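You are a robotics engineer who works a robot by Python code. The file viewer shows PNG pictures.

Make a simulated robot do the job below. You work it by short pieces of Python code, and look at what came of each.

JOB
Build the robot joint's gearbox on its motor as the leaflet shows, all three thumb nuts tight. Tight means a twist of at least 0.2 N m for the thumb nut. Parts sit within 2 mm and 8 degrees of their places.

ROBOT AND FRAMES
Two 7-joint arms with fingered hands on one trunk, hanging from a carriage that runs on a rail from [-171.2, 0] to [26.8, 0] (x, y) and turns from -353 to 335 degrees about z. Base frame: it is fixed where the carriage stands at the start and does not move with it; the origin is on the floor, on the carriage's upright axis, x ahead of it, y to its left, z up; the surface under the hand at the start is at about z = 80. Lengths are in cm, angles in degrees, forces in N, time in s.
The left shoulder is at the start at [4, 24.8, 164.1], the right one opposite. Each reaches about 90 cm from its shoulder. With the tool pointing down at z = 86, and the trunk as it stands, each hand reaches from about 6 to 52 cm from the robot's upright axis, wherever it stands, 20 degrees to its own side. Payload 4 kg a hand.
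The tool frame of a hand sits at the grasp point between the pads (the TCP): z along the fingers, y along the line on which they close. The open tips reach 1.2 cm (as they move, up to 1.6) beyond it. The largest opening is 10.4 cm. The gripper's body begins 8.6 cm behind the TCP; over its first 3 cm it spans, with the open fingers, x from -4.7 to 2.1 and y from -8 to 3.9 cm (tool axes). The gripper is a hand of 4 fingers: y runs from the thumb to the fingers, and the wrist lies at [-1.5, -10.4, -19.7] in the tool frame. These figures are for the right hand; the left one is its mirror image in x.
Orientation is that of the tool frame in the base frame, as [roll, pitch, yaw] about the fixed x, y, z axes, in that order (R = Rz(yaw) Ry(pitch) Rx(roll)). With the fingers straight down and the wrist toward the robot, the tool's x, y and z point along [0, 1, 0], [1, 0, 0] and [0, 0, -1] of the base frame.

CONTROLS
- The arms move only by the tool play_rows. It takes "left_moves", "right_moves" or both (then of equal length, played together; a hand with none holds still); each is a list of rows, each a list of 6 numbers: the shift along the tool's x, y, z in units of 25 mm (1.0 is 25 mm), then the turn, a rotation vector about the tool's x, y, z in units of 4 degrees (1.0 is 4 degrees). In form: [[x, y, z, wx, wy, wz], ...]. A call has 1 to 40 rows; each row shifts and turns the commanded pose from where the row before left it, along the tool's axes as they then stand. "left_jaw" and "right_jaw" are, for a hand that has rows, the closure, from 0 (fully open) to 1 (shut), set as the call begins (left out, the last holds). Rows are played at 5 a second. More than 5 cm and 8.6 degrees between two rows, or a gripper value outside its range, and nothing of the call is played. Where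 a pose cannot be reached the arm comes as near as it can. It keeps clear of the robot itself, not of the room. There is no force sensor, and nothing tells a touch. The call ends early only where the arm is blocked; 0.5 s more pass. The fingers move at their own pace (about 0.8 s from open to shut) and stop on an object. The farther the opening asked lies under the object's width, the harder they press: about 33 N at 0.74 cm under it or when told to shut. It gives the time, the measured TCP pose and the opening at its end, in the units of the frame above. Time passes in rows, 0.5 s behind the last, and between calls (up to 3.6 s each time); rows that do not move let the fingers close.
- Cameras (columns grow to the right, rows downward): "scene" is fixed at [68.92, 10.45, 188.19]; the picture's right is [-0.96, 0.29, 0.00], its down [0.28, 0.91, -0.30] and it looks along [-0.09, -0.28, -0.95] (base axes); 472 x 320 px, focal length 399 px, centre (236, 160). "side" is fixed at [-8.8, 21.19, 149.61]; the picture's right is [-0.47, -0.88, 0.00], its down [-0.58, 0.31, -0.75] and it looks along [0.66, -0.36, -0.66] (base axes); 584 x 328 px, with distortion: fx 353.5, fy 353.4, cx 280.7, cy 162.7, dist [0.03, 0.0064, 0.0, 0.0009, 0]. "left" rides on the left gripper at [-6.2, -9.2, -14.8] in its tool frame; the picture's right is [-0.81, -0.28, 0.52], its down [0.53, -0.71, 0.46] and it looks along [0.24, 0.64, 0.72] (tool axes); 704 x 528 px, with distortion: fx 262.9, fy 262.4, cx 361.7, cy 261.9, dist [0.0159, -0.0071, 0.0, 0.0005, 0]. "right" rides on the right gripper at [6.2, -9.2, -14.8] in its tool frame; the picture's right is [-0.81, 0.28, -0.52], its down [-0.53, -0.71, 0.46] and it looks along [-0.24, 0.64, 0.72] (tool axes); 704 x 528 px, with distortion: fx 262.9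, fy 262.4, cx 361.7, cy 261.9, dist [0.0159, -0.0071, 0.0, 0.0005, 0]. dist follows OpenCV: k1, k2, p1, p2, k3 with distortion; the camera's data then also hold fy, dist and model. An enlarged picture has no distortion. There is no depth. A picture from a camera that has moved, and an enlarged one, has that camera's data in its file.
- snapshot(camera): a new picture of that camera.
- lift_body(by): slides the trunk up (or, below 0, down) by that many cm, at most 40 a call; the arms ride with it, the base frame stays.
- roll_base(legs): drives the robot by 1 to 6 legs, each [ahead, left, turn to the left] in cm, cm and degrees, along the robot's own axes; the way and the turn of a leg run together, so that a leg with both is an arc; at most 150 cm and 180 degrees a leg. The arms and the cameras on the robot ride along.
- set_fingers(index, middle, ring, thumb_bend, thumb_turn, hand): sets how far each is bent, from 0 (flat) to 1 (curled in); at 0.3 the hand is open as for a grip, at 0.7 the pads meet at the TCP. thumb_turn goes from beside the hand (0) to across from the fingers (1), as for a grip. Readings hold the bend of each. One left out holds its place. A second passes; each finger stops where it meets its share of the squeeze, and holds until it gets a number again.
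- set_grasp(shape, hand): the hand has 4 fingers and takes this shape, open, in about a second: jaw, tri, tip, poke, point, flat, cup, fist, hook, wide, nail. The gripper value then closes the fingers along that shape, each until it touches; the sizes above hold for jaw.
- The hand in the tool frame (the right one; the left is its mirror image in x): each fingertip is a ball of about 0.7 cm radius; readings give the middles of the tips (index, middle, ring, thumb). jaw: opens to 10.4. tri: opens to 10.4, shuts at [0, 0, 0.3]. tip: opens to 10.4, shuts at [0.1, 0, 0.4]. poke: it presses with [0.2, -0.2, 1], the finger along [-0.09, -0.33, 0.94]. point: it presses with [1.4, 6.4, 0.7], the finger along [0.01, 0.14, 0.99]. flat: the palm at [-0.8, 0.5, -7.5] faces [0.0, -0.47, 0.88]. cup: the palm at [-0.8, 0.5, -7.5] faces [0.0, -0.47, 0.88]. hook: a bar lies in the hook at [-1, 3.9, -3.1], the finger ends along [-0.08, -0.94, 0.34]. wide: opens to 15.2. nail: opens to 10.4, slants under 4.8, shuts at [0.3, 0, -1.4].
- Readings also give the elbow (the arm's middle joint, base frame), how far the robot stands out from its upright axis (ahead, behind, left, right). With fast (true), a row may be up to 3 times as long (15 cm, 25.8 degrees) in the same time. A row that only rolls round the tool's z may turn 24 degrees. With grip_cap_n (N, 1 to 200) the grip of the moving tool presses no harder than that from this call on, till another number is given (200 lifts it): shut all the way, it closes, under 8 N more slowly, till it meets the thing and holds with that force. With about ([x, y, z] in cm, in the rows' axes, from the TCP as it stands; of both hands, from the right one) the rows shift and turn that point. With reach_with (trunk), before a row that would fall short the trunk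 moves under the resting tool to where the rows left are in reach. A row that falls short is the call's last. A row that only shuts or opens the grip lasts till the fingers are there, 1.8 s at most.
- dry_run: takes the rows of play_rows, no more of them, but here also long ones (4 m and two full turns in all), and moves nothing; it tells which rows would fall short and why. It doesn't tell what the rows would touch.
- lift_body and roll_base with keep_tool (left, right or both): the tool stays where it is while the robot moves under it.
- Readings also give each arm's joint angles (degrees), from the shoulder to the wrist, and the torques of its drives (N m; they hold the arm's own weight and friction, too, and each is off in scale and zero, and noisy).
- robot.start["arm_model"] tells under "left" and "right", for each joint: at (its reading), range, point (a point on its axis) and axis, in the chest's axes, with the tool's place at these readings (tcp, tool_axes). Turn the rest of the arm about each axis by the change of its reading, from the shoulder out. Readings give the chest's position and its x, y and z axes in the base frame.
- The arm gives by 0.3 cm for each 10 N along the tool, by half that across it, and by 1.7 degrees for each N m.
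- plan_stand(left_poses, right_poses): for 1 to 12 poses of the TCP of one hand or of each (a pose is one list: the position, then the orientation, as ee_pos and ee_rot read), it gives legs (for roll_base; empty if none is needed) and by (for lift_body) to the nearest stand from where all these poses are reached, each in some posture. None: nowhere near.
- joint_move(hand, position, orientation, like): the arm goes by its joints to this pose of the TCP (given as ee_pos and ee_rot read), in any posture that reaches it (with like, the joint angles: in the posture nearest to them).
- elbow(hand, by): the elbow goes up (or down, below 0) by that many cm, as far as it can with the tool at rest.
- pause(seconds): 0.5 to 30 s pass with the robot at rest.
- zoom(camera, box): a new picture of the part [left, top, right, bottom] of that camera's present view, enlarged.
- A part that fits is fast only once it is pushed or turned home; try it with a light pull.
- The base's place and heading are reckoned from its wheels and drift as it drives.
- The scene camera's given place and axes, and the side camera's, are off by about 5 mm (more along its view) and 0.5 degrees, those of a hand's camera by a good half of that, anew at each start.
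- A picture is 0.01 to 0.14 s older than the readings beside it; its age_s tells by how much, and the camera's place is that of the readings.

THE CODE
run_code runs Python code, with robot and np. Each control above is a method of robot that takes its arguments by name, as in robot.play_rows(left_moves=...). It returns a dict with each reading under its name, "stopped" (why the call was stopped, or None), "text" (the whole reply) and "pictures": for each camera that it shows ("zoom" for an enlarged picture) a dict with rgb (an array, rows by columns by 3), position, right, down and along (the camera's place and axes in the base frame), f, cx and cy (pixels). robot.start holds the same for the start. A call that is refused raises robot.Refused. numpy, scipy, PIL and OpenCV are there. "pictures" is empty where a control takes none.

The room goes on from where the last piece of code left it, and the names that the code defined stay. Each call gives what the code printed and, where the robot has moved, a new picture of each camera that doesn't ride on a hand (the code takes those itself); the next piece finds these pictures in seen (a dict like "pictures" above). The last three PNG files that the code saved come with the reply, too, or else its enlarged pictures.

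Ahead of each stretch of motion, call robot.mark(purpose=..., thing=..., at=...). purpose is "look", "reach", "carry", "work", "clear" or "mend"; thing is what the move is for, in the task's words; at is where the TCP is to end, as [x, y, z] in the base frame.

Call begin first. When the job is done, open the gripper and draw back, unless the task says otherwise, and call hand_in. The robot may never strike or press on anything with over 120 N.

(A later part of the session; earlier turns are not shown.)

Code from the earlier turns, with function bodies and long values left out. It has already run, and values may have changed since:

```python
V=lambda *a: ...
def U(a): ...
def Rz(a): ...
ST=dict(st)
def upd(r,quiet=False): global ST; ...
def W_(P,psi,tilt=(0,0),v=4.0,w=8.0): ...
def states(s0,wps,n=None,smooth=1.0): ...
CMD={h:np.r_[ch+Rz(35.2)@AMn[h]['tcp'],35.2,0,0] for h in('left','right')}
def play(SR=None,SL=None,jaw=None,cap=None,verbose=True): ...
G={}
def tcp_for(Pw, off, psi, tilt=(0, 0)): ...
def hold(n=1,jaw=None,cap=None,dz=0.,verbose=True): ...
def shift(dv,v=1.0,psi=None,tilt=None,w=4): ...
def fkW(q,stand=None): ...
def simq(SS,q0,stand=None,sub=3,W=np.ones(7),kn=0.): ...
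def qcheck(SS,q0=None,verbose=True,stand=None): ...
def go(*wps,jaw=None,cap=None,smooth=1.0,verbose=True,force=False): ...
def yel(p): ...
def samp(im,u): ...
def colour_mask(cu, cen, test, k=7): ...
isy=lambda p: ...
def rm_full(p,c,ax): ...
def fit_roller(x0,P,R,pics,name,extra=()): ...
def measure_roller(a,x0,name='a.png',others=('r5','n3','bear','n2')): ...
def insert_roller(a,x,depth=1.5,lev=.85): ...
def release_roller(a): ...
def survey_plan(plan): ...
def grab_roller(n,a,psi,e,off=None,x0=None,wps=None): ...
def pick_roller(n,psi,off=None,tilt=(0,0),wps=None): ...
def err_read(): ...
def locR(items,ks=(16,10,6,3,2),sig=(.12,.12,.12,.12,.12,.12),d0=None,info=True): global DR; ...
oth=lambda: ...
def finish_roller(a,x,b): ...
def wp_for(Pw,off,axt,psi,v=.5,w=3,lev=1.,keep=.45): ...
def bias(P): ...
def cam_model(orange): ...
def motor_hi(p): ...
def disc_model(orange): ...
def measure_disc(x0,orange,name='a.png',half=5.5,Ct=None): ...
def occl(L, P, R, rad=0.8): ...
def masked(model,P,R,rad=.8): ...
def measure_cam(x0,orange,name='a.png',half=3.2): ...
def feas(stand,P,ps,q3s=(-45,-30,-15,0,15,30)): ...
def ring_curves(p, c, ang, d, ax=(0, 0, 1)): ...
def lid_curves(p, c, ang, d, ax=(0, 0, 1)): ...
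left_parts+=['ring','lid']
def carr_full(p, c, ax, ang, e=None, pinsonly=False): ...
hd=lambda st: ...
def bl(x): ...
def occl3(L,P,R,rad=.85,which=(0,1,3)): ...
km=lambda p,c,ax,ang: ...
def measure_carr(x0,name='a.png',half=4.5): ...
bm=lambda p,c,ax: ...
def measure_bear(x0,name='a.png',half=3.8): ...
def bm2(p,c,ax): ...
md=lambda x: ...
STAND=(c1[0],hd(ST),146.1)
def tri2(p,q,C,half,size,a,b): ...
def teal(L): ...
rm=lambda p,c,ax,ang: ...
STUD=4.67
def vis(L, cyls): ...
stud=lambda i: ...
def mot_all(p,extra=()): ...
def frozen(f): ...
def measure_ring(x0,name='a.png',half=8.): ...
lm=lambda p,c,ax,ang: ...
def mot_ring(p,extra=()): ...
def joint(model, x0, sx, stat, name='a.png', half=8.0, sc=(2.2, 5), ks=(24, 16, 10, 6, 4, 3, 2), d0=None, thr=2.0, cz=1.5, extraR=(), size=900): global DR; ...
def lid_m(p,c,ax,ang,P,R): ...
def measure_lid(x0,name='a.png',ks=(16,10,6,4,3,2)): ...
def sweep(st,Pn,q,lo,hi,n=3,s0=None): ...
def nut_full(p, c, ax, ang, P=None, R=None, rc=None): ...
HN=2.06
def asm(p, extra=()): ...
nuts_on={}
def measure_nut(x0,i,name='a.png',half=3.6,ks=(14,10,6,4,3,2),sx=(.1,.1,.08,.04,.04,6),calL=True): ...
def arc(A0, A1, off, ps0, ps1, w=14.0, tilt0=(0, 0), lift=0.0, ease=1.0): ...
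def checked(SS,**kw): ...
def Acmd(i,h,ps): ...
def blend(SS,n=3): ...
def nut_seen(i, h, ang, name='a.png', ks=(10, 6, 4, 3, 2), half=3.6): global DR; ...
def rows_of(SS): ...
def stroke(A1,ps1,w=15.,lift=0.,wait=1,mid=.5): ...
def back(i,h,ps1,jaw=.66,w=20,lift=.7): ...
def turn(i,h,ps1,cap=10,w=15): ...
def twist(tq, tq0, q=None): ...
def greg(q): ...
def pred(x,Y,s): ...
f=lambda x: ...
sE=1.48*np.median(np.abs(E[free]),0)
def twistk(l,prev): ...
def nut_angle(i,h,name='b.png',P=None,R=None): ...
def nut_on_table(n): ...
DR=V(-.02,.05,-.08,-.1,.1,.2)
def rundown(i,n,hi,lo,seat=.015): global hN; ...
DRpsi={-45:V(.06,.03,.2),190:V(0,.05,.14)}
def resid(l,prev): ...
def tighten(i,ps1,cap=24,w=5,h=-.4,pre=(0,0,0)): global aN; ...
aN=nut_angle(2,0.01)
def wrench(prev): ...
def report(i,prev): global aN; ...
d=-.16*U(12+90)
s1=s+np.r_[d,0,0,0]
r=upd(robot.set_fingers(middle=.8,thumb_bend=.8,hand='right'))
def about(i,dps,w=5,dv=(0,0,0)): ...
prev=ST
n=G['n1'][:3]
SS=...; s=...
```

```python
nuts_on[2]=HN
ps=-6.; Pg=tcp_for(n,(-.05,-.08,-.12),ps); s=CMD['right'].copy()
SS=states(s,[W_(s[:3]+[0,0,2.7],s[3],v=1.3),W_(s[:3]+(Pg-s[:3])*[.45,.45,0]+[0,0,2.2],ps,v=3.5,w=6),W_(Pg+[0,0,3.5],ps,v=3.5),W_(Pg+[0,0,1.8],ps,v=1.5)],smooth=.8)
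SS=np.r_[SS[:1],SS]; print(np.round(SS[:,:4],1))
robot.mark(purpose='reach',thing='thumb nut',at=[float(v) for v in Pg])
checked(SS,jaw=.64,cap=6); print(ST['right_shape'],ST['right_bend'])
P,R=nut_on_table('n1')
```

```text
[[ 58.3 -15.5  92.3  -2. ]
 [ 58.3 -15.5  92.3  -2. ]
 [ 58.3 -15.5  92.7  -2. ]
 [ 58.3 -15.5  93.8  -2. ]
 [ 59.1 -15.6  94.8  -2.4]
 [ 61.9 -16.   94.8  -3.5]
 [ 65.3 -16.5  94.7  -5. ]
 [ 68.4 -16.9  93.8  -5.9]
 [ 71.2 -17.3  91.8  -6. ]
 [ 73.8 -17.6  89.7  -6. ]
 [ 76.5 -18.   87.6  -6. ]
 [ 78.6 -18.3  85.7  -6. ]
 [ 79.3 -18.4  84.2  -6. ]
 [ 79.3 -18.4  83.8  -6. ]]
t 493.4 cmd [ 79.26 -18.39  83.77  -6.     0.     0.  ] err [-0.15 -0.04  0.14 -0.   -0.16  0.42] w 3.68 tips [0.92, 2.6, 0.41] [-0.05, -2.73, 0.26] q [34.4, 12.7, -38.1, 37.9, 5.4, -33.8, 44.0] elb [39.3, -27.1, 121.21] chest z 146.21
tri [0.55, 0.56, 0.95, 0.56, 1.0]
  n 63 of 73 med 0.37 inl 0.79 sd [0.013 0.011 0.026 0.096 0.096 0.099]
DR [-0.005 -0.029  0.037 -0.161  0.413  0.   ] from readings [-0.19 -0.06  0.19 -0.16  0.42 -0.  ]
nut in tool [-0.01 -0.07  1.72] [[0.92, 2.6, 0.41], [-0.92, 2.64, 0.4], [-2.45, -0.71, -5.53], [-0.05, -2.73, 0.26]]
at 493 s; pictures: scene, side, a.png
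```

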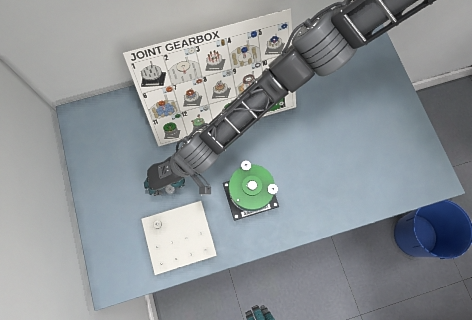

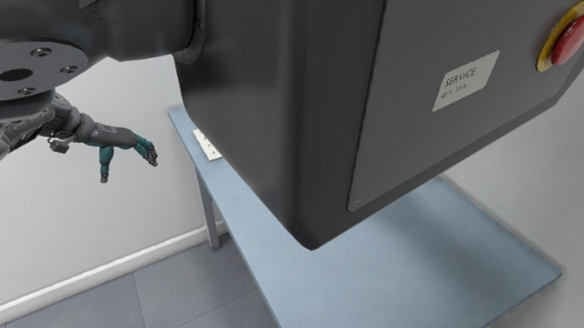

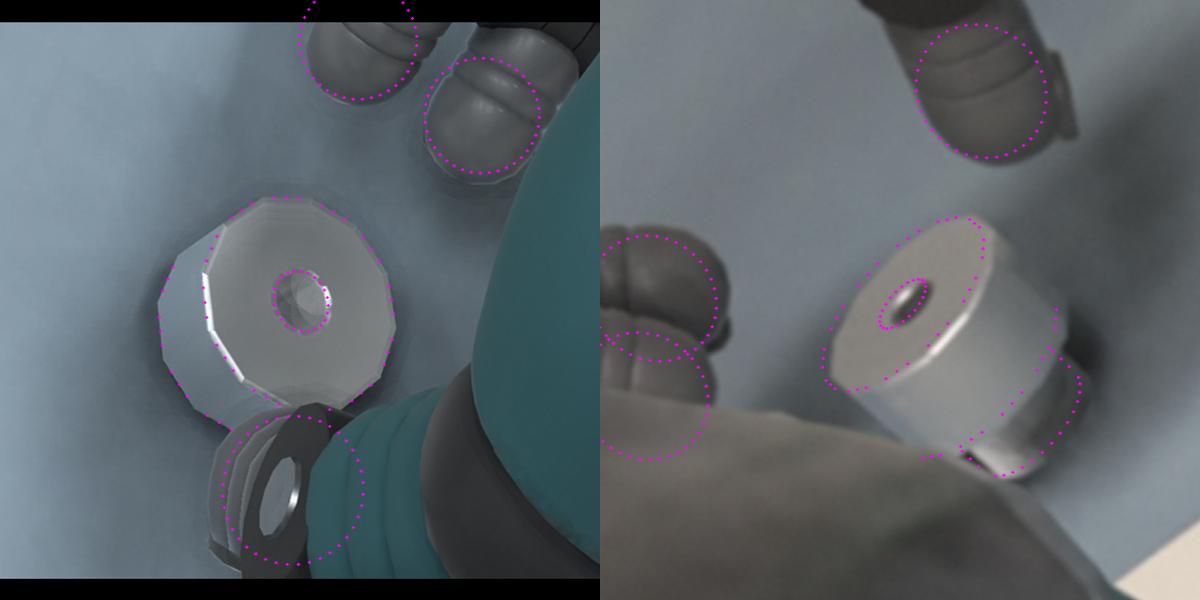

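```python
robot.mark(purpose='reach',thing='thumb nut',at=[float(v) for v in CMD['right'][:3]+[0,0,-1.86]])
go(shift((0,0.03,-1.86),v=1.0),smooth=.5)
hold(1,jaw=1.0,cap=6)
P,R=nut_on_table('n1'); x0=np.r_[R.T@(G['n1'][:3]-P),0,0,0]; print(x0)
```

```text
t 494.5 cmd [ 79.26 -18.36  81.91  -6.     0.     0.  ] err [-0.02  0.05  0.14 -0.   -0.16  0.42] w 3.68 tips [0.92, 2.6, 0.41] [-0.05, -2.73, 0.26] q [37.7, 8.9, -38.3, 26.8, 4.5, -27.6, 44.1] elb [40.58, -25.03, 121.88] chest z 146.21
t 496.0 cmd [ 79.26 -18.36  81.91  -6.     0.     0.  ] err [-0.06  0.04  0.11 -0.   -0.26  0.43] w 1.89 tips [0.95, 1.54, 0.35] [-0.06, -1.7, 0.27] q [37.7, 9.0, -38.3, 26.9, 4.5, -27.6, 44.1] elb [40.58, -25.03, 121.88] chest z 146.21
  n 47 of 54 med 0.84 inl 0.68 sd [0.022 0.018 0.038 0.098 0.099 0.1  ]
DR [-0.153  0.071  0.164 -0.257  0.432 -0.004] from readings [-0.1   0.02  0.16 -0.26  0.43 -0.  ]
nut in tool [-0.13  0.08 -0.02] [[0.95, 1.54, 0.35], [-0.92, 1.57, 0.39], [-2.46, -0.69, -5.99], [-0.06, -1.7, 0.27]]
[-0.13405772  0.08294716 -0.01625519  0.          0.          0.        ]
at 496 s; pictures: scene, side, a.png
```

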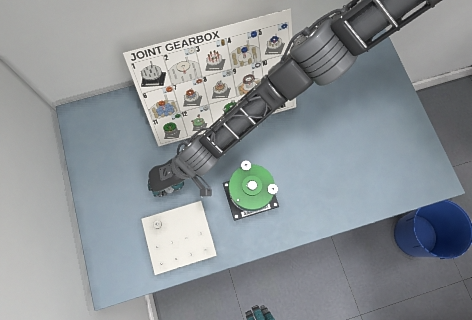

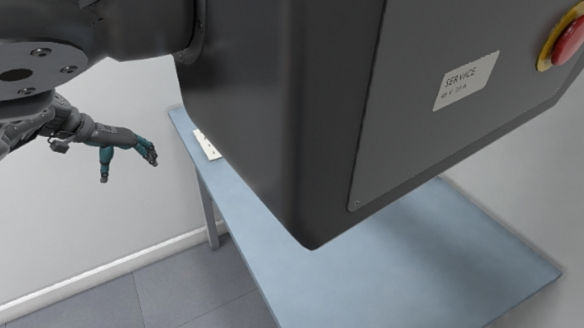

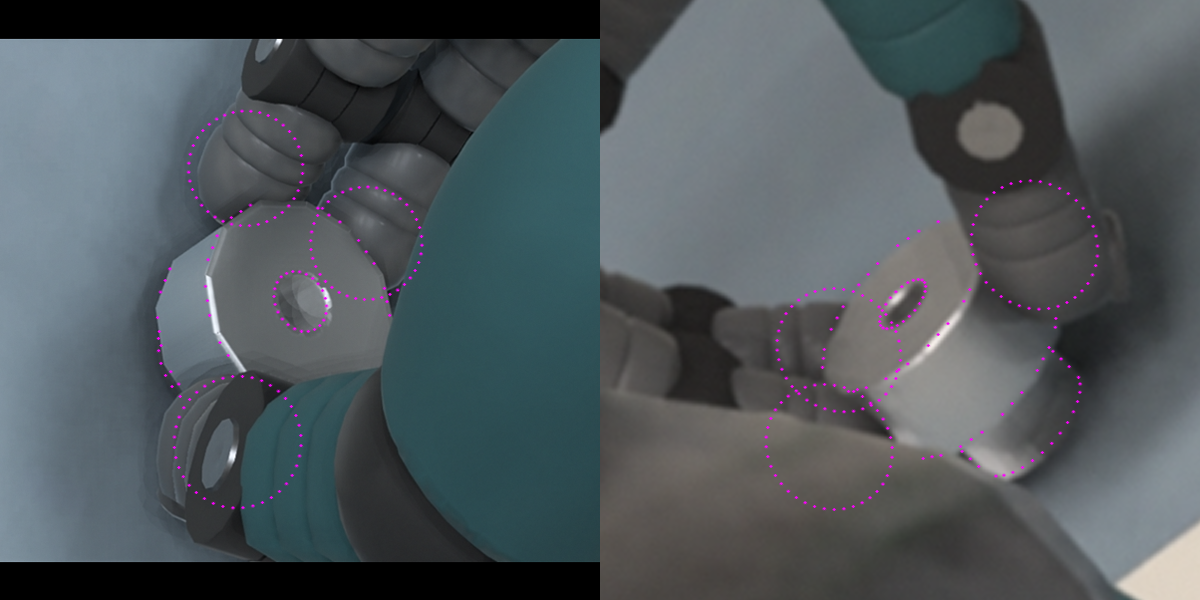

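```python
left_parts.remove('n1') if 'n1' in left_parts else None
x0=np.array([-.08,0.0,-.05,0,0,8.9+21])
wp=wp_for(stud(0)+[0,0,STUD+.35+HN],x0[:3],V(0,0,-1),15,keep=.4); print(wp)
s=CMD['right'].copy(); E=wp[0]
SSc=states(s,[W_(s[:3]+[0,0,2.5],s[3],v=1.5),W_(np.r_[s[:2]+(E[:2]-s[:2])*.5,E[2]+.6],8,v=3.2,w=6),(E+[0,0,.9,0,0,0],3.,5),(E,.8,3)],smooth=.8)
print(np.round(SSc,1)); q,_=qcheck(SSc)
A=E.copy(); A[2]=93.2; A[4:]=0
S1=np.array([np.r_[A[:3],p,0,0] for p in np.arange(15,-91,-15.)]); Q,e=simq(S1,q,kn=.01)
for a,b in zip(S1,Q): print(a[3],np.round(b),np.round(fkW(b)[2][3]))
S2=np.array([np.r_[A[:3],p,0,0] for p in np.arange(-60,196,15.)]); Q2,e=simq(S2,Q[5],kn=.01)
for a,b,c in zip(S2,Q2,e): print(a[3],np.round(b),np.round(fkW(b)[2][3]),round(c,2))
```

```text
(array([62.82191272, -7.95523023, 94.45616101, 15.        ,  0.1029708 , -0.17265076]), 0.5, 3)
[[ 79.3 -18.4  81.9  -6.    0.    0. ]
 [ 79.3 -18.4  82.3  -6.    0.    0. ]
 [ 79.2 -18.3  83.5  -5.9   0.    0. ]
 [ 78.5 -17.9  85.3  -4.7   0.    0. ]
 [ 76.9 -16.9  87.4  -2.1   0.    0. ]
 [ 75.2 -15.8  89.6   0.8   0.    0. ]
 [ 73.5 -14.7  91.8   3.7   0.    0. ]
 [ 71.8 -13.6  93.9   6.6   0.   -0. ]
 [ 69.8 -12.3  95.    9.    0.   -0. ]
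 [ 67.4 -10.9  95.2  11.1   0.   -0.1]
 [ 65.   -9.4  95.3  13.1   0.1  -0.1]
 [ 63.3  -8.2  95.1  14.6   0.1  -0.2]
 [ 62.8  -8.   94.7  15.    0.1  -0.2]
 [ 62.8  -8.   94.5  15.    0.1  -0.2]]
ok  end [ 13  30 -43  99   7 -58  41] j1min 12 j2 9 30 j4 26 99 |j5| 11 j6 -58 -27 |j7| 44 elbow y -37 step 11 rows 13
15.0 [ 13.  30. -43.  99.   7. -58.  41.] [ 29. -37. 118.]
0.0 [ 10.  23. -41.  97.  -5. -65.  54.] [ 27. -34. 116.]
-15.0 [  9.  17. -39.  95. -14. -73.  65.] [ 27. -31. 115.]
-30.0 [ 10.  11. -37.  91. -21. -82.  75.] [ 27. -28. 115.]
-45.0 [ 11.   5. -35.  86. -26. -89.  86.] [ 27. -24. 115.]
-60.0 [ 13.  -1. -32.  80. -30. -96.  96.] [ 28. -21. 115.]
-75.0 [  16.   -6.  -28.   73.  -33. -102.  106.] [ 30. -18. 116.]
-90.0 [  20.  -10.  -22.   65.  -34. -106.  117.] [ 31. -16. 117.]
-60.0 [ 13.  -1. -32.  80. -30. -96.  96.] [ 28. -21. 115.] 0.0
-45.0 [ 11.   5. -35.  86. -26. -89.  86.] [ 27. -24. 115.] 0.0
-30.0 [ 10.  11. -37.  91. -21. -82.  76.] [ 27. -28. 115.] 0.0
-15.0 [  9.  17. -39.  95. -14. -73.  65.] [ 27. -31. 115.] 0.0
0.0 [ 10.  23. -41.  97.  -5. -65.  54.] [ 27. -34. 116.] 0.0
15.0 [ 12.  29. -44.  97.   6. -56.  41.] [ 29. -37. 118.] 0.0
30.0 [ 17.  35. -48.  96.  20. -48.  26.] [ 31. -39. 120.] 0.0
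45.0 [ 23.  39. -55.  93.  38. -42.   7.] [ 33. -41. 122.] 0.0
60.0 [ 30.  41. -61.  89.  58. -39. -17.] [ 35. -42. 124.] 0.0
75.0 [ 35.  40. -64.  84.  76. -43. -42.] [ 37. -41. 125.] 0.0
90.0 [ 38.  37. -64.  77.  87. -51. -64.] [ 39. -39. 125.] 0.0
105.0 [ 41.  33. -64.  70.  92. -61. -81.] [ 40. -37. 125.] 0.0
120.0 [ 44.  28. -66.  62.  94. -71. -95.] [ 42. -34. 126.] 0.0
135.0 [  48.   23.  -68.   54.   94.  -80. -109.] [ 43. -31. 126.] 0.0
150.0 [  51.   18.  -71.   47.   92.  -87. -122.] [ 45. -28. 127.] 0.0
165.0 [  54.   13.  -75.   40.   90.  -93. -135.] [ 46. -25. 128.] 0.0
180.0 [  56.    8.  -79.   35.   86.  -97. -147.] [ 46. -23. 128.] 0.0
195.0 [  57.    5.  -83.   34.   82. -100. -159.] [ 46. -21. 129.] 0.0
at 496 s; pictures: none, as the robot has not moved
```

```python
robot.mark(purpose='carry',thing='thumb nut',at=[float(v) for v in E[:3]])
checked(SSc)
x0,b,P,R=measure_nut(x0,0,ks=(22,14,10,6,4,3,2),sx=(.2,.2,.1,.04,.04,6))
```

```text
t 499.1 cmd [62.82 -7.96 94.46 15.    0.1  -0.17] err [ 0.06  0.15  0.14 -0.1  -0.28  0.44] w 1.83 tips [0.91, 1.51, 0.4] [-0.03, -1.77, 0.23] q [13.3, 29.8, -44.3, 99.0, 7.0, -58.4, 41.5] elb [29.17, -37.46, 118.56] chest z 146.2
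  n 424 of 446 med 0.35 inl 0.83 sd [0.009 0.011 0.013 0.079 0.087 0.119 0.006 0.009 0.014 0.004 0.004 1.416]
DR [ 0.072  0.191  0.112 -0.426  0.317  0.022] readings [ 0.06  0.11  0.2  -0.18  0.54 -0.  ]
in tool [-0.151  0.013 -0.042 -0.01   0.024 31.834] world [62.95  -7.84  94.611] tilt [1.62 0.15]
collar bottom from the stud [0.122 0.102] over its tip 0.342 over the lid 1.724
at 499 s; pictures: scene, side, a.png
```

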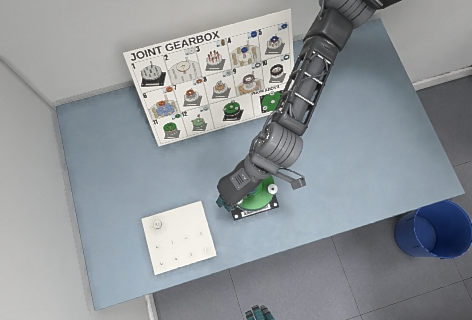

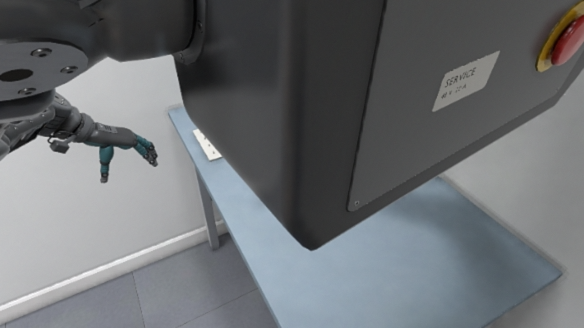

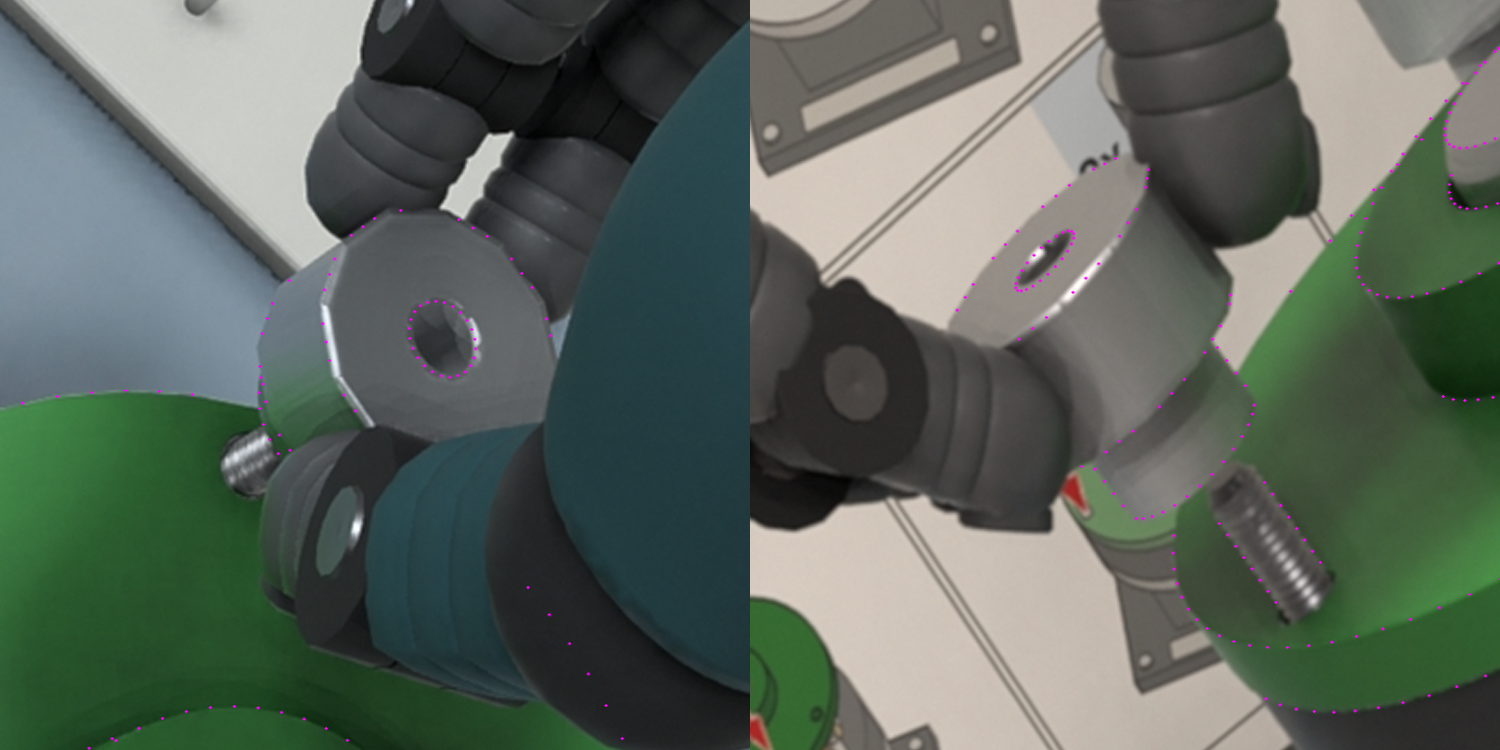

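```python
robot.mark(purpose='carry',thing='thumb nut',at=[float(v) for v in CMD['right'][:3]+[-.08,-.07,-.38]])
go(shift((-.08,-.07,-.38),v=.4),smooth=.5)
x0,b,P,R=measure_nut(x0,0,calL=False)
```

```text
t 499.8 cmd [62.74 -8.03 94.08 15.    0.1  -0.17] err [ 0.09  0.08  0.09 -0.1  -0.28  0.44] w 1.84 tips [0.91, 1.51, 0.4] [-0.03, -1.77, 0.23] q [13.2, 29.7, -44.3, 98.5, 6.8, -57.8, 41.5] elb [29.02, -37.27, 118.62] chest z 146.2
  n 416 of 444 med 0.36 inl 0.83 sd [0.009 0.011 0.013 0.079 0.093 0.123 0.006 0.008 0.013 0.004 0.004 1.298]
DR [ 0.127  0.172  0.161 -0.364  0.346  0.013] readings [ 0.09  0.04  0.15 -0.18  0.54 -0.  ]
in tool [-0.155  0.026 -0.026 -0.011  0.024 31.872] world [62.938 -7.93  94.264] tilt [ 1.65 -0.  ]
collar bottom from the stud [0.11  0.018] over its tip -0.004 over the lid 1.377
at 500 s; pictures: scene, side, a.png
```

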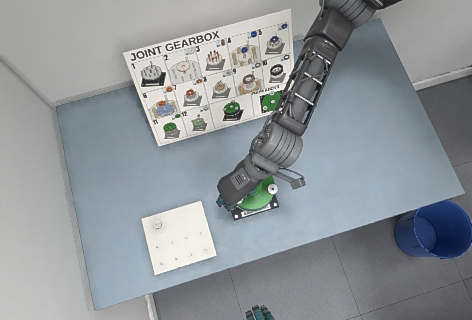

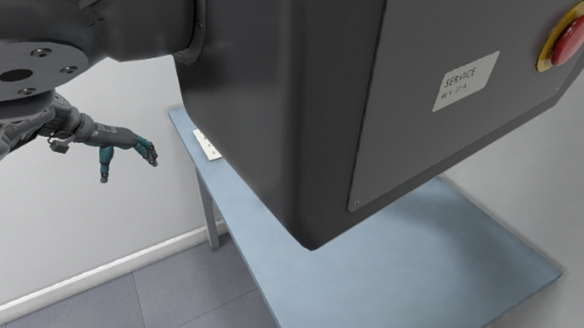

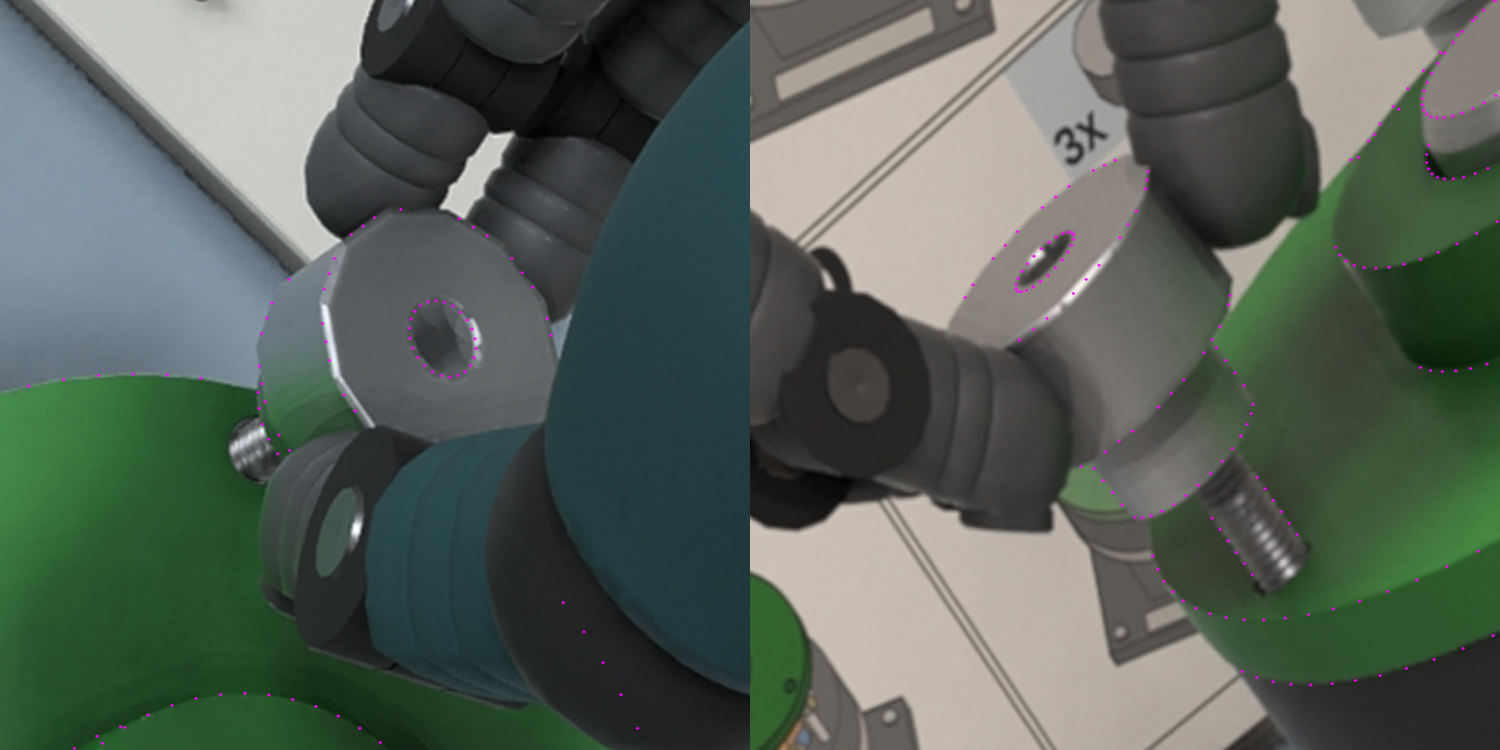

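```python
robot.mark(purpose='carry',thing='thumb nut',at=[float(v) for v in CMD['right'][:3]+[-.14,-.01,-1.08]])
prev=ST
go(shift((-.12,-.01,-.05),v=.2),shift((-.15,-.01,-1.08),v=.35),smooth=.4)
x0,b,P,R=measure_nut(x0,0,calL=False); print(twistk(ST,prev))
```

```text
t 501.0 cmd [62.59 -8.04 93.   15.    0.1  -0.17] err [ 0.05  0.27  0.17 -0.1  -0.28  0.44] w 1.84 tips [0.91, 1.51, 0.4] [-0.03, -1.77, 0.23] q [12.7, 29.2, -44.5, 97.2, 6.0, -56.6, 41.7] elb [28.95, -37.06, 118.09] chest z 146.2
  n 409 of 426 med 0.45 inl 0.85 sd [0.008 0.011 0.012 0.074 0.084 0.123 0.006 0.008 0.011 0.004 0.005 1.362]
DR [ 0.136  0.211  0.226 -0.54   0.277  0.093] readings [ 0.05  0.23  0.23 -0.18  0.54 -0.  ]
in tool [-0.139  0.009 -0.098  0.004  0.013 32.157] world [62.778 -7.89  93.321] tilt [0.75 0.84]
collar bottom from the stud [-0.018  0.027] over its tip -0.948 over the lid 0.433
[ 1.02148508  0.14743814 -1.86724993 -0.04224646]
at 501 s; pictures: scene, side, a.png
```

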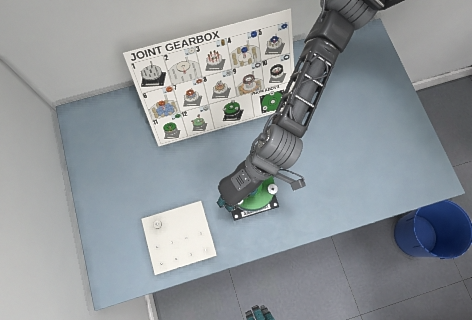

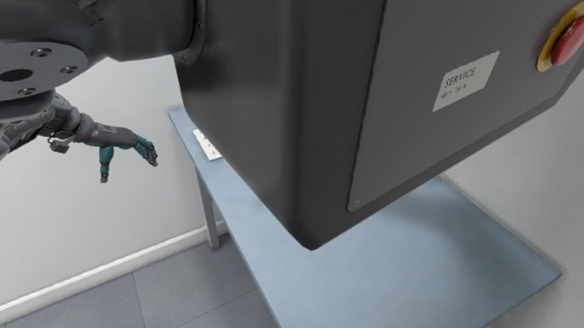

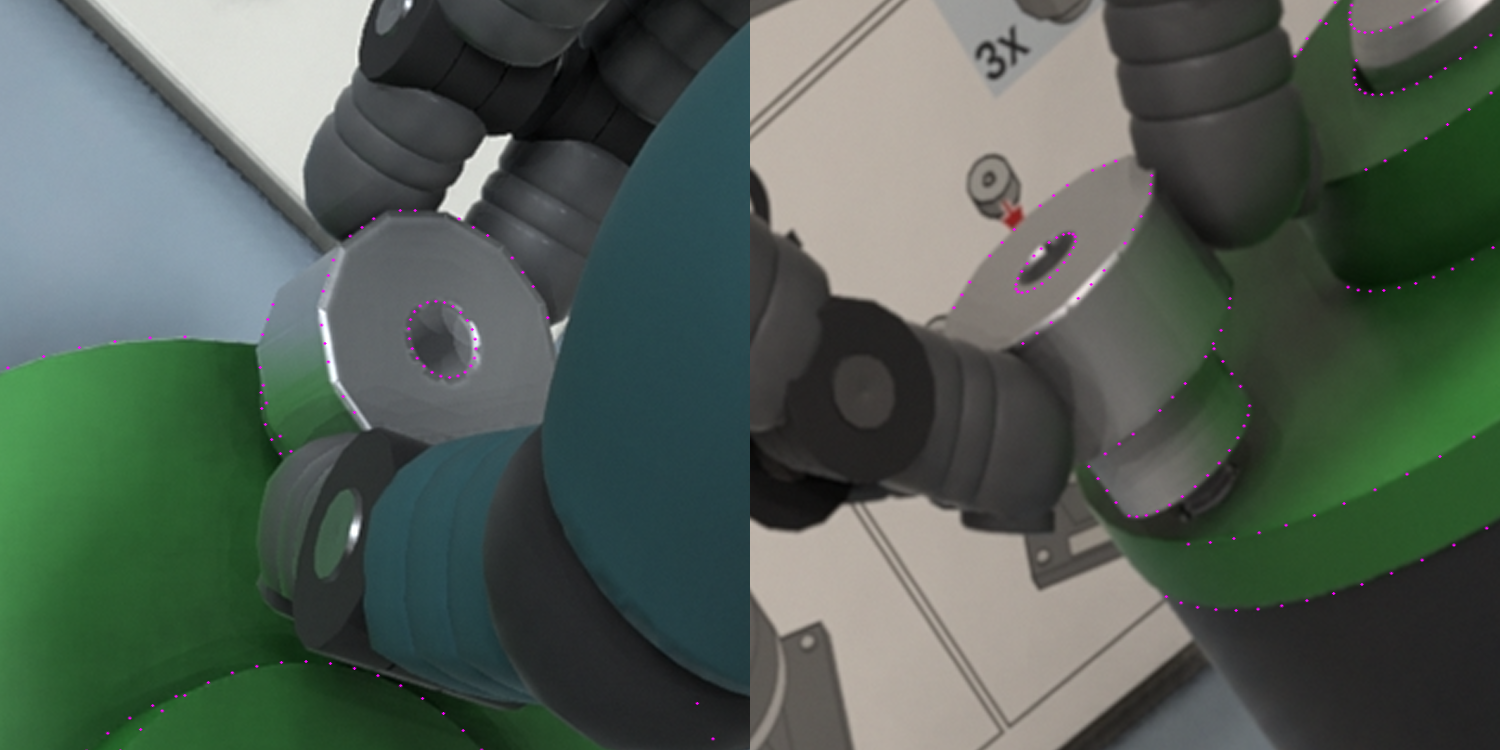

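```python
DRpsi={-70:np.array([.08,.08,.2]),190:np.array([.03,.08,.14])}; hN=.433
A1=Acmd(0,hN-.14,-70.); print(A1)
robot.mark(purpose='work',thing='thumb nut',at=[float(v) for v in A1])
prev=ST; checked(stroke(A1,-70.,12,0,wait=0),cap=10,jaw=1.0)
hN,_,o=nut_seen(0,hN-.02,None); print(np.round(twistk(ST,prev),2),wrench(prev)); TOT=85
```

```text
[62.68512377 -8.09329802 92.98099509]
t 503.4 cmd [ 62.69  -8.09  92.96 -70.     0.     0.  ] err [ 0.17  0.33  0.34 -0.3  -0.06 -0.13] w 1.74 tips [0.8, 1.49, 0.37] [0.17, -1.68, 0.22] q [17.6, -0.3, -34.9, 75.0, -25.6, -102.0, 106.8] elb [30.5, -20.88, 115.98] chest z 146.12
psi -70.0 DR [ 0.16  0.11  0.18 -0.47  0.08 -0.25] nut over the lid 0.366 xy [-0.  0.] turn 9.2 rel hand 19.5 in tool [-0.09  0.01 -0.11] score 25
[-4.11 -2.2  -1.44 -0.04] (array([-4.53319672,  0.6410967 ,  1.48224034, -0.01361045, -0.01481356,  0.05052755]), np.float64(-0.14006622430466276))
at 503 s; pictures: scene, side, a.png
```

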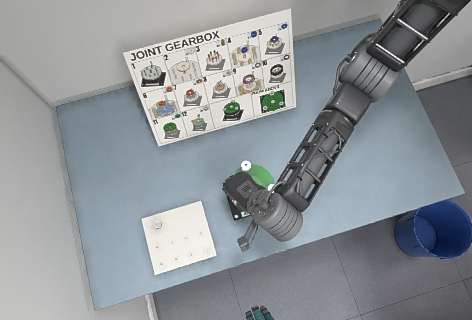

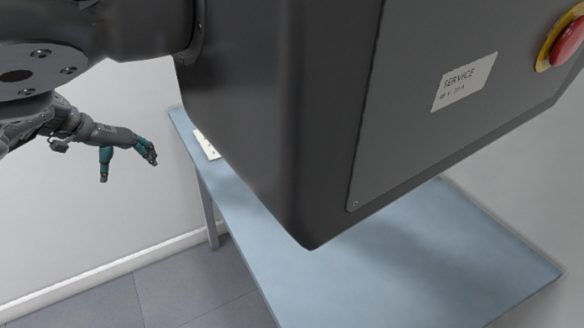

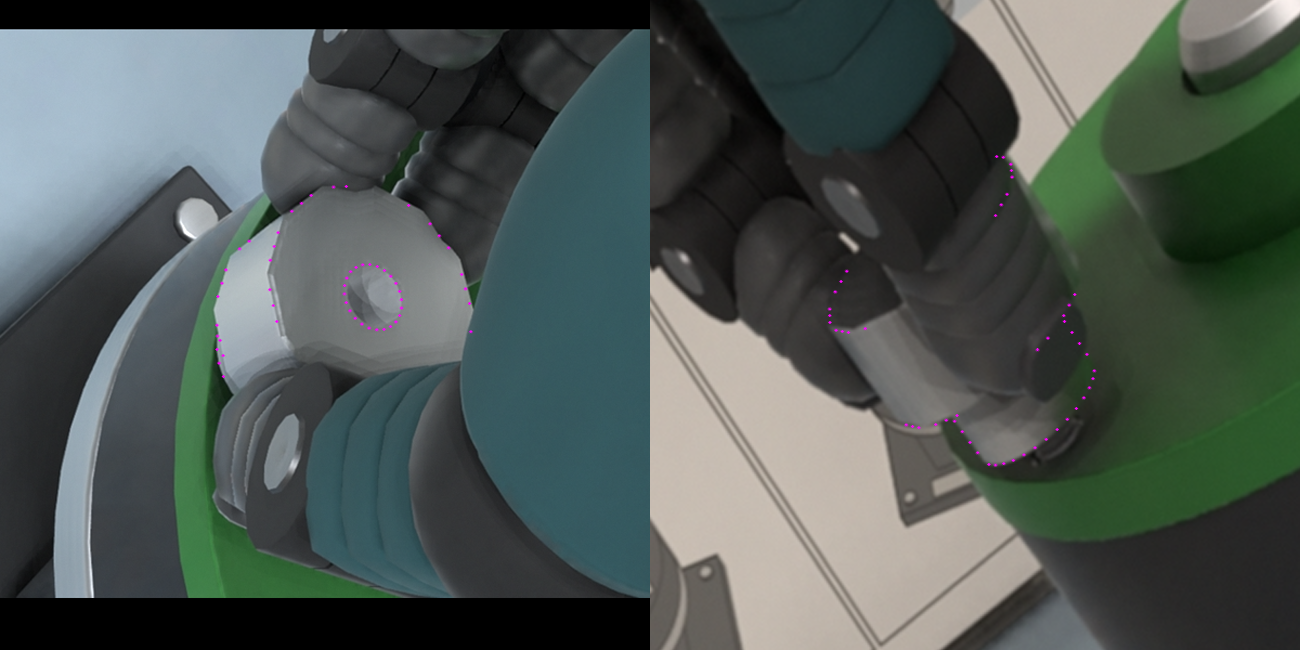

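```python
hN=.39
robot.mark(purpose='work',thing='thumb nut',at=[float(v) for v in Acmd(0,-.07,160.)])
back(0,-.05,160.,w=19)
hN,_,o=nut_seen(0,hN,None)
```

```text
t 507.9 cmd [ 62.73  -8.09  92.67 160.     0.     0.  ] err [ 0.04  0.17  0.07  0.2  -0.02  0.54] w 3.6 tips [0.89, 2.48, 0.36] [-0.02, -2.55, 0.31] q [54.8, 13.3, -78.4, 39.3, 94.7, -89.9, -132.0] elb [45.61, -25.63, 127.98] chest z 146.08
psi 160.0 DR [-0.07  0.06  0.1   0.17  0.78  0.24] nut over the lid 0.4 xy [0.   0.03] turn 9.1 rel hand 28.9 in tool [-0.08 -0.08 -0.52] score 40
at 508 s; pictures: scene, side, a.png
```

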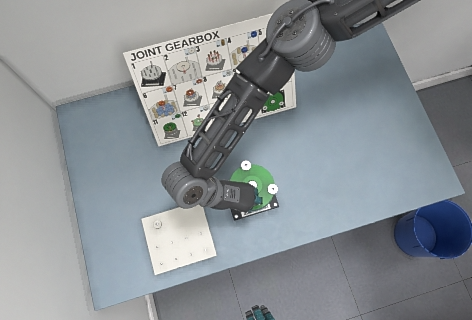

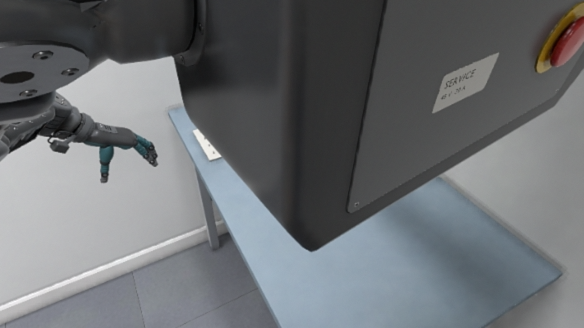

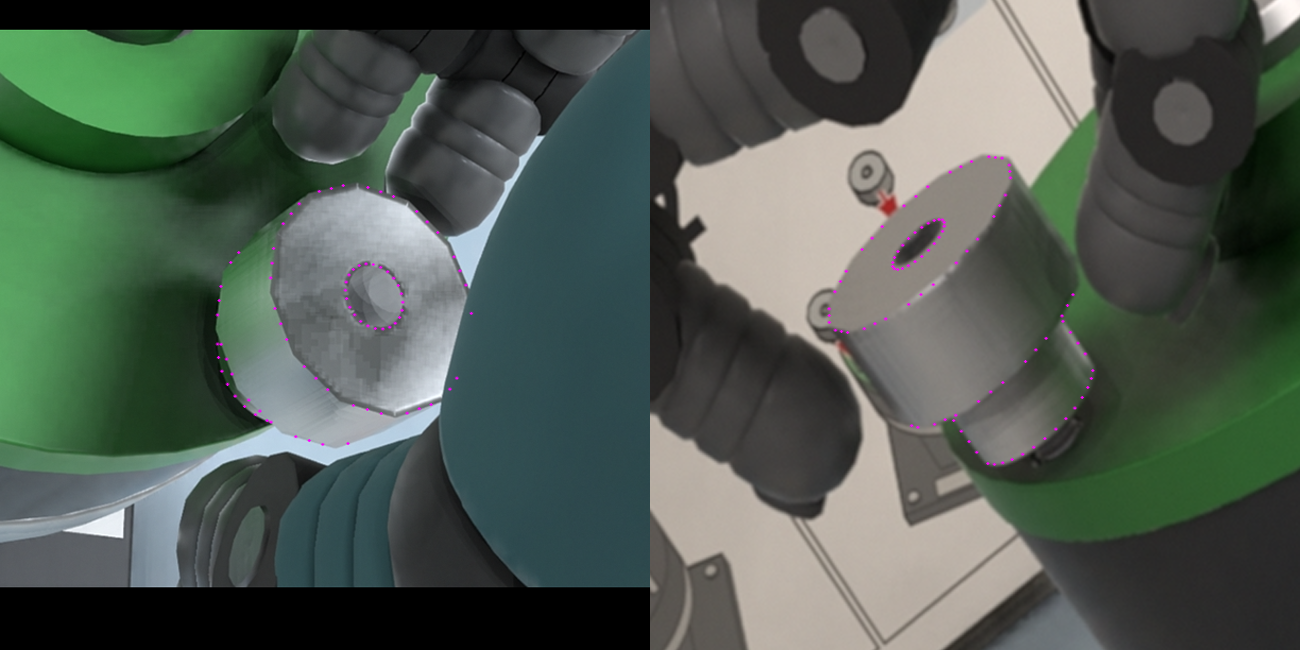

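```python
DRpsi={-70:np.array([.1,.09,.18]),160:np.array([-.04,.05,.12])}
robot.mark(purpose='work',thing='thumb nut',at=[float(v) for v in Acmd(0,-.10,-70.)])
prev=ST; turn(0,-.10,-70.,cap=24); TOT+=230
hN,_,o=nut_seen(0,.335,None); print(np.round(twistk(ST,prev),2),np.round(wrench(prev)[0],2),wrench(prev)[1],ST['right_fingertips'])
```

```text
t 512.7 cmd [ 62.67  -8.1   92.59 -70.     0.     0.  ] err [ 0.12  0.33  0.08 -0.3  -0.13  0.06] w 1.58 tips [0.84, 1.46, 0.22] [0.09, -1.62, 0.32] q [18.4, 0.3, -36.1, 73.9, -24.0, -101.8, 108.0] elb [31.02, -21.17, 116.38] chest z 146.16
psi -70.0 DR [ 0.14  0.12  0.08 -0.54  0.22 -0.33] nut over the lid 0.317 xy [-0.    0.01] turn 24.3 rel hand 4.7 in tool [-0.05  0.01 -0.53] score 25
[-3.67 -3.08  1.69 -0.06] [-4.45  1.64 -1.65 -0.01 -0.01  0.06] -0.0802437697187671 [[0.84, 1.46, 0.22], [-0.88, 1.52, 0.44], [-2.53, -0.31, -6.47], [0.09, -1.62, 0.32]]
at 513 s; pictures: scene, side, a.png
```

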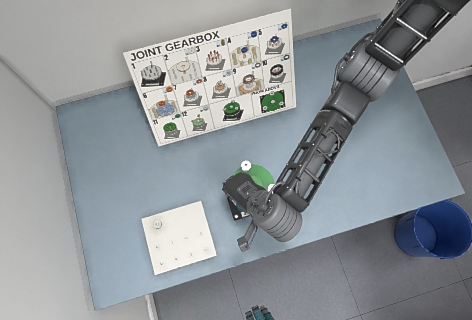

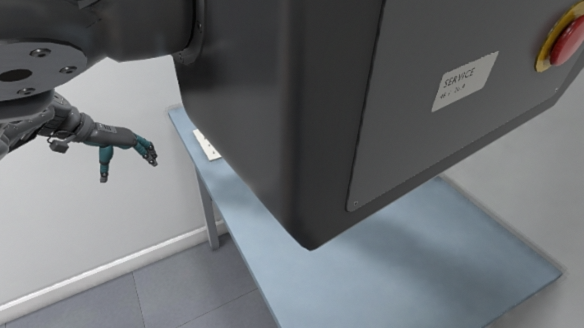

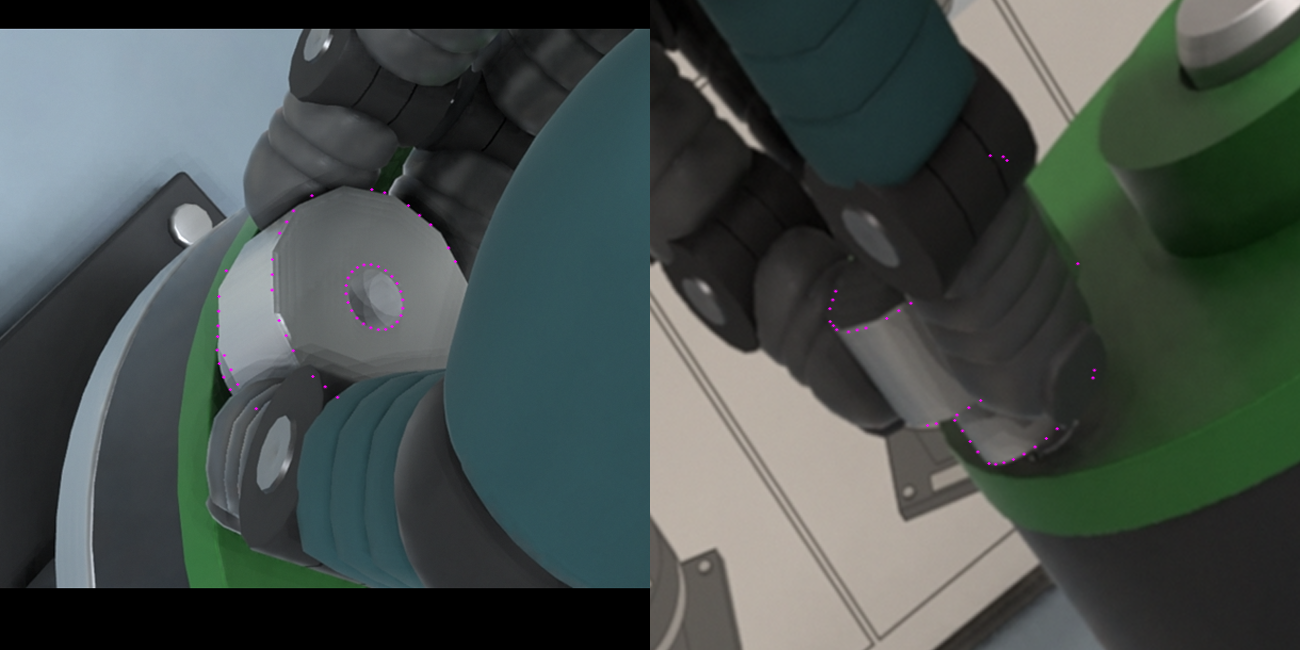

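```python
def rundown(i,n,hi,lo,seat=.015):
    global hN,TOT
    for k in range(n):
        back(i,hN-.14,hi,w=19)
        h1,_,o=nut_seen(i,hN,None,name=None); DRpsi[hi]=(DRpsi[hi]+DR[:3])/2
        prev=ST; turn(i,h1-.2,lo); x,e7=wrench(prev); TOT+=hi-lo
        h2,_,o=nut_seen(i,h1-.06,None); print('>>> open',round(h1,3),'after',round(h2,3),'wrench',np.round(x,2),'TOT',TOT); hN=h1-.064
        if hN<seat+.07 or x[5]>.14: break
hN=.335; DRpsi[-70]=np.array([.1,.05,.16])
robot.mark(purpose='work',thing='thumb nut',at=[float(v) for v in Acmd(0,-.1,-70.)])
rundown(0,4,160,-70)
```

```text
BAD end [  55   15  -79   42   96  -89 -131] j1min 13 j2 0 43 j4 41 97 |j5| 99 j6 -101 -35 |j7| 131 elbow y -42 step 35 rows 16
t 517.4 cmd [ 62.81  -8.06  92.94 160.     0.     0.  ] err [ 0.01  0.18  0.2  -0.3   0.04  0.41] w 3.36 tips [0.89, 2.49, 0.32] [0.02, -2.53, 0.28] q [55.3, 13.9, -79.5, 40.4, 96.0, -89.4, -131.1] elb [45.88, -25.55, 128.26] chest z 146.13
psi 160.0 DR [-0.09  0.25  0.15  0.25  0.68 -0.2 ] nut over the lid 0.332 xy [-0.    0.02] turn -3.4 rel hand 16.8 in tool [ 0.15 -0.1  -0.13] score 44
t 522.0 cmd [ 62.67  -8.06  92.84 -70.     0.     0.  ] err [ 0.09  0.06  0.15  0.2  -0.02 -0.22] w 1.52 tips [0.92, 1.24, 0.45] [0.0, -1.81, 0.28] q [19.2, 2.1, -38.4, 75.0, -21.6, -102.5, 109.0] elb [31.37, -21.92, 116.24] chest z 146.11
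psi -70.0 DR [ 0.15 -0.05  0.08 -0.55 -0.01  0.15] nut over the lid 0.259 xy [-0.    0.01] turn 17.8 rel hand 27.7 in tool [-0.01 -0.12 -0.23] score 29
>>> open 0.332 after 0.259 wrench [ 0.64 -0.34  2.25 -0.01 -0.01  0.11] TOT 545
BAD end [  56   15  -81   41   97  -89 -131] j1min 15 j2 2 43 j4 41 98 |j5| 101 j6 -102 -34 |j7| 131 elbow y -42 step 35 rows 16
t 526.5 cmd [ 62.83  -8.16  92.86 160.     0.     0.  ] err [ 0.19  0.08  0.17 -0.1   0.07  0.19] w 3.56 tips [0.94, 2.49, 0.41] [0.03, -2.66, 0.29] q [56.2, 14.0, -81.8, 40.2, 98.0, -88.6, -131.7] elb [46.19, -26.0, 128.42] chest z 146.13
psi 160.0 DR [ 0.03  0.15  0.07  0.13  0.46 -0.02] nut over the lid 0.272 xy [-0.    0.02] turn 16.7 rel hand 6.7 in tool [ 0.01  0.1  -0.23] score 44
t 531.7 cmd [ 62.67  -8.06  92.78 -70.     0.     0.  ] err [ 0.08  0.23  0.09  0.1  -0.26  0.12] w 2.0 tips [0.75, 1.68, 0.26] [0.07, -1.7, 0.27] q [20.2, 2.7, -40.1, 74.2, -19.5, -103.0, 110.3] elb [32.15, -22.27, 116.6] chest z 146.23
psi -70.0 DR [ 0.1   0.1   0.06 -0.63  0.19 -0.  ] nut over the lid 0.198 xy [-0.01  0.02] turn 1.0 rel hand 11.0 in tool [-0.03  0.03 -0.25] score 31
>>> open 0.272 after 0.198 wrench [-1.75  0.4   0.59 -0.02 -0.01  0.03] TOT 775
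BAD end [  56   15  -82   42   98  -88 -131] j1min 16 j2 2 44 j4 41 98 |j5| 102 j6 -103 -33 |j7| 131 elbow y -42 step 36 rows 16
t 536.2 cmd [ 62.78  -8.16  92.84 160.     0.     0.  ] err [ 0.14  0.12  0.02 -0.   -0.09  0.35] w 3.66 tips [0.86, 2.53, 0.43] [-0.01, -2.66, 0.3] q [56.0, 14.1, -81.6, 40.4, 97.8, -88.7, -131.6] elb [46.04, -26.04, 128.75] chest z 146.2
psi 160.0 DR [-0.02  0.08  0.13  0.03  0.52  0.07] nut over the lid 0.21 xy [-0.01  0.02] turn 0.7 rel hand 20.6 in tool [-0.08  0.03 -0.13] score 41
t 541.2 cmd [ 62.67  -8.06  92.72 -70.     0.     0.  ] err [ 0.08  0.11  0.19 -0.2  -0.32 -0.01] w 1.97 tips [0.83, 1.48, 0.32] [-0.09, -1.6, 0.27] q [21.2, 3.9, -42.1, 74.1, -17.3, -103.5, 112.0] elb [32.54, -22.92, 116.74] chest z 146.11
psi -70.0 DR [ 0.14  0.07  0.07 -0.76  0.11 -0.32] nut over the lid 0.131 xy [-0.01  0.02] turn 16.7 rel hand 27.0 in tool [-0.05 -0.01 -0.23] score 28
>>> open 0.21 after 0.131 wrench [-4.28  0.95  1.14  0.01 -0.02 -0.01] TOT 1005
BAD end [  57   15  -84   41  100  -87 -132] j1min 18 j2 3 44 j4 41 97 |j5| 104 j6 -103 -32 |j7| 131 elbow y -42 step 38 rows 16
t 545.8 cmd [ 62.78  -8.13  92.76 160.     0.     0.  ] err [-0.03  0.18  0.14 -0.1  -0.03  0.22] w 3.63 tips [0.88, 2.54, 0.37] [0.0, -2.6, 0.33] q [56.9, 14.1, -84.3, 40.4, 100.2, -87.7, -131.8] elb [46.44, -25.85, 128.72] chest z 146.13
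psi 160.0 DR [-0.06  0.14  0.1   0.14  0.43  0.04] nut over the lid 0.147 xy [-0.    0.02] turn 14.8 rel hand 4.8 in tool [-0.01 -0.04 -0.18] score 44
t 550.7 cmd [ 62.67  -8.06  92.66 -70.     0.     0.  ] err [-0.01  0.05  0.21  0.1  -0.1   0.28] w 1.88 tips [0.84, 1.49, 0.41] [-0.09, -1.67, 0.32] q [22.2, 4.9, -43.9, 74.0, -15.0, -103.7, 113.0] elb [33.04, -22.86, 117.04] chest z 146.25
psi -70.0 DR [ 0.07  0.07  0.04 -0.62  0.47  0.1 ] nut over the lid 0.072 xy [-0.01  0.01] turn -11.8 rel hand 28.1 in tool [ 0.01  0.01 -0.27] score 26
>>> open 0.147 after 0.072 wrench [-1.73 -0.42  2.87  0.01  0.    0.06] TOT 1235
at 551 s; pictures: scene, side, a.png
```

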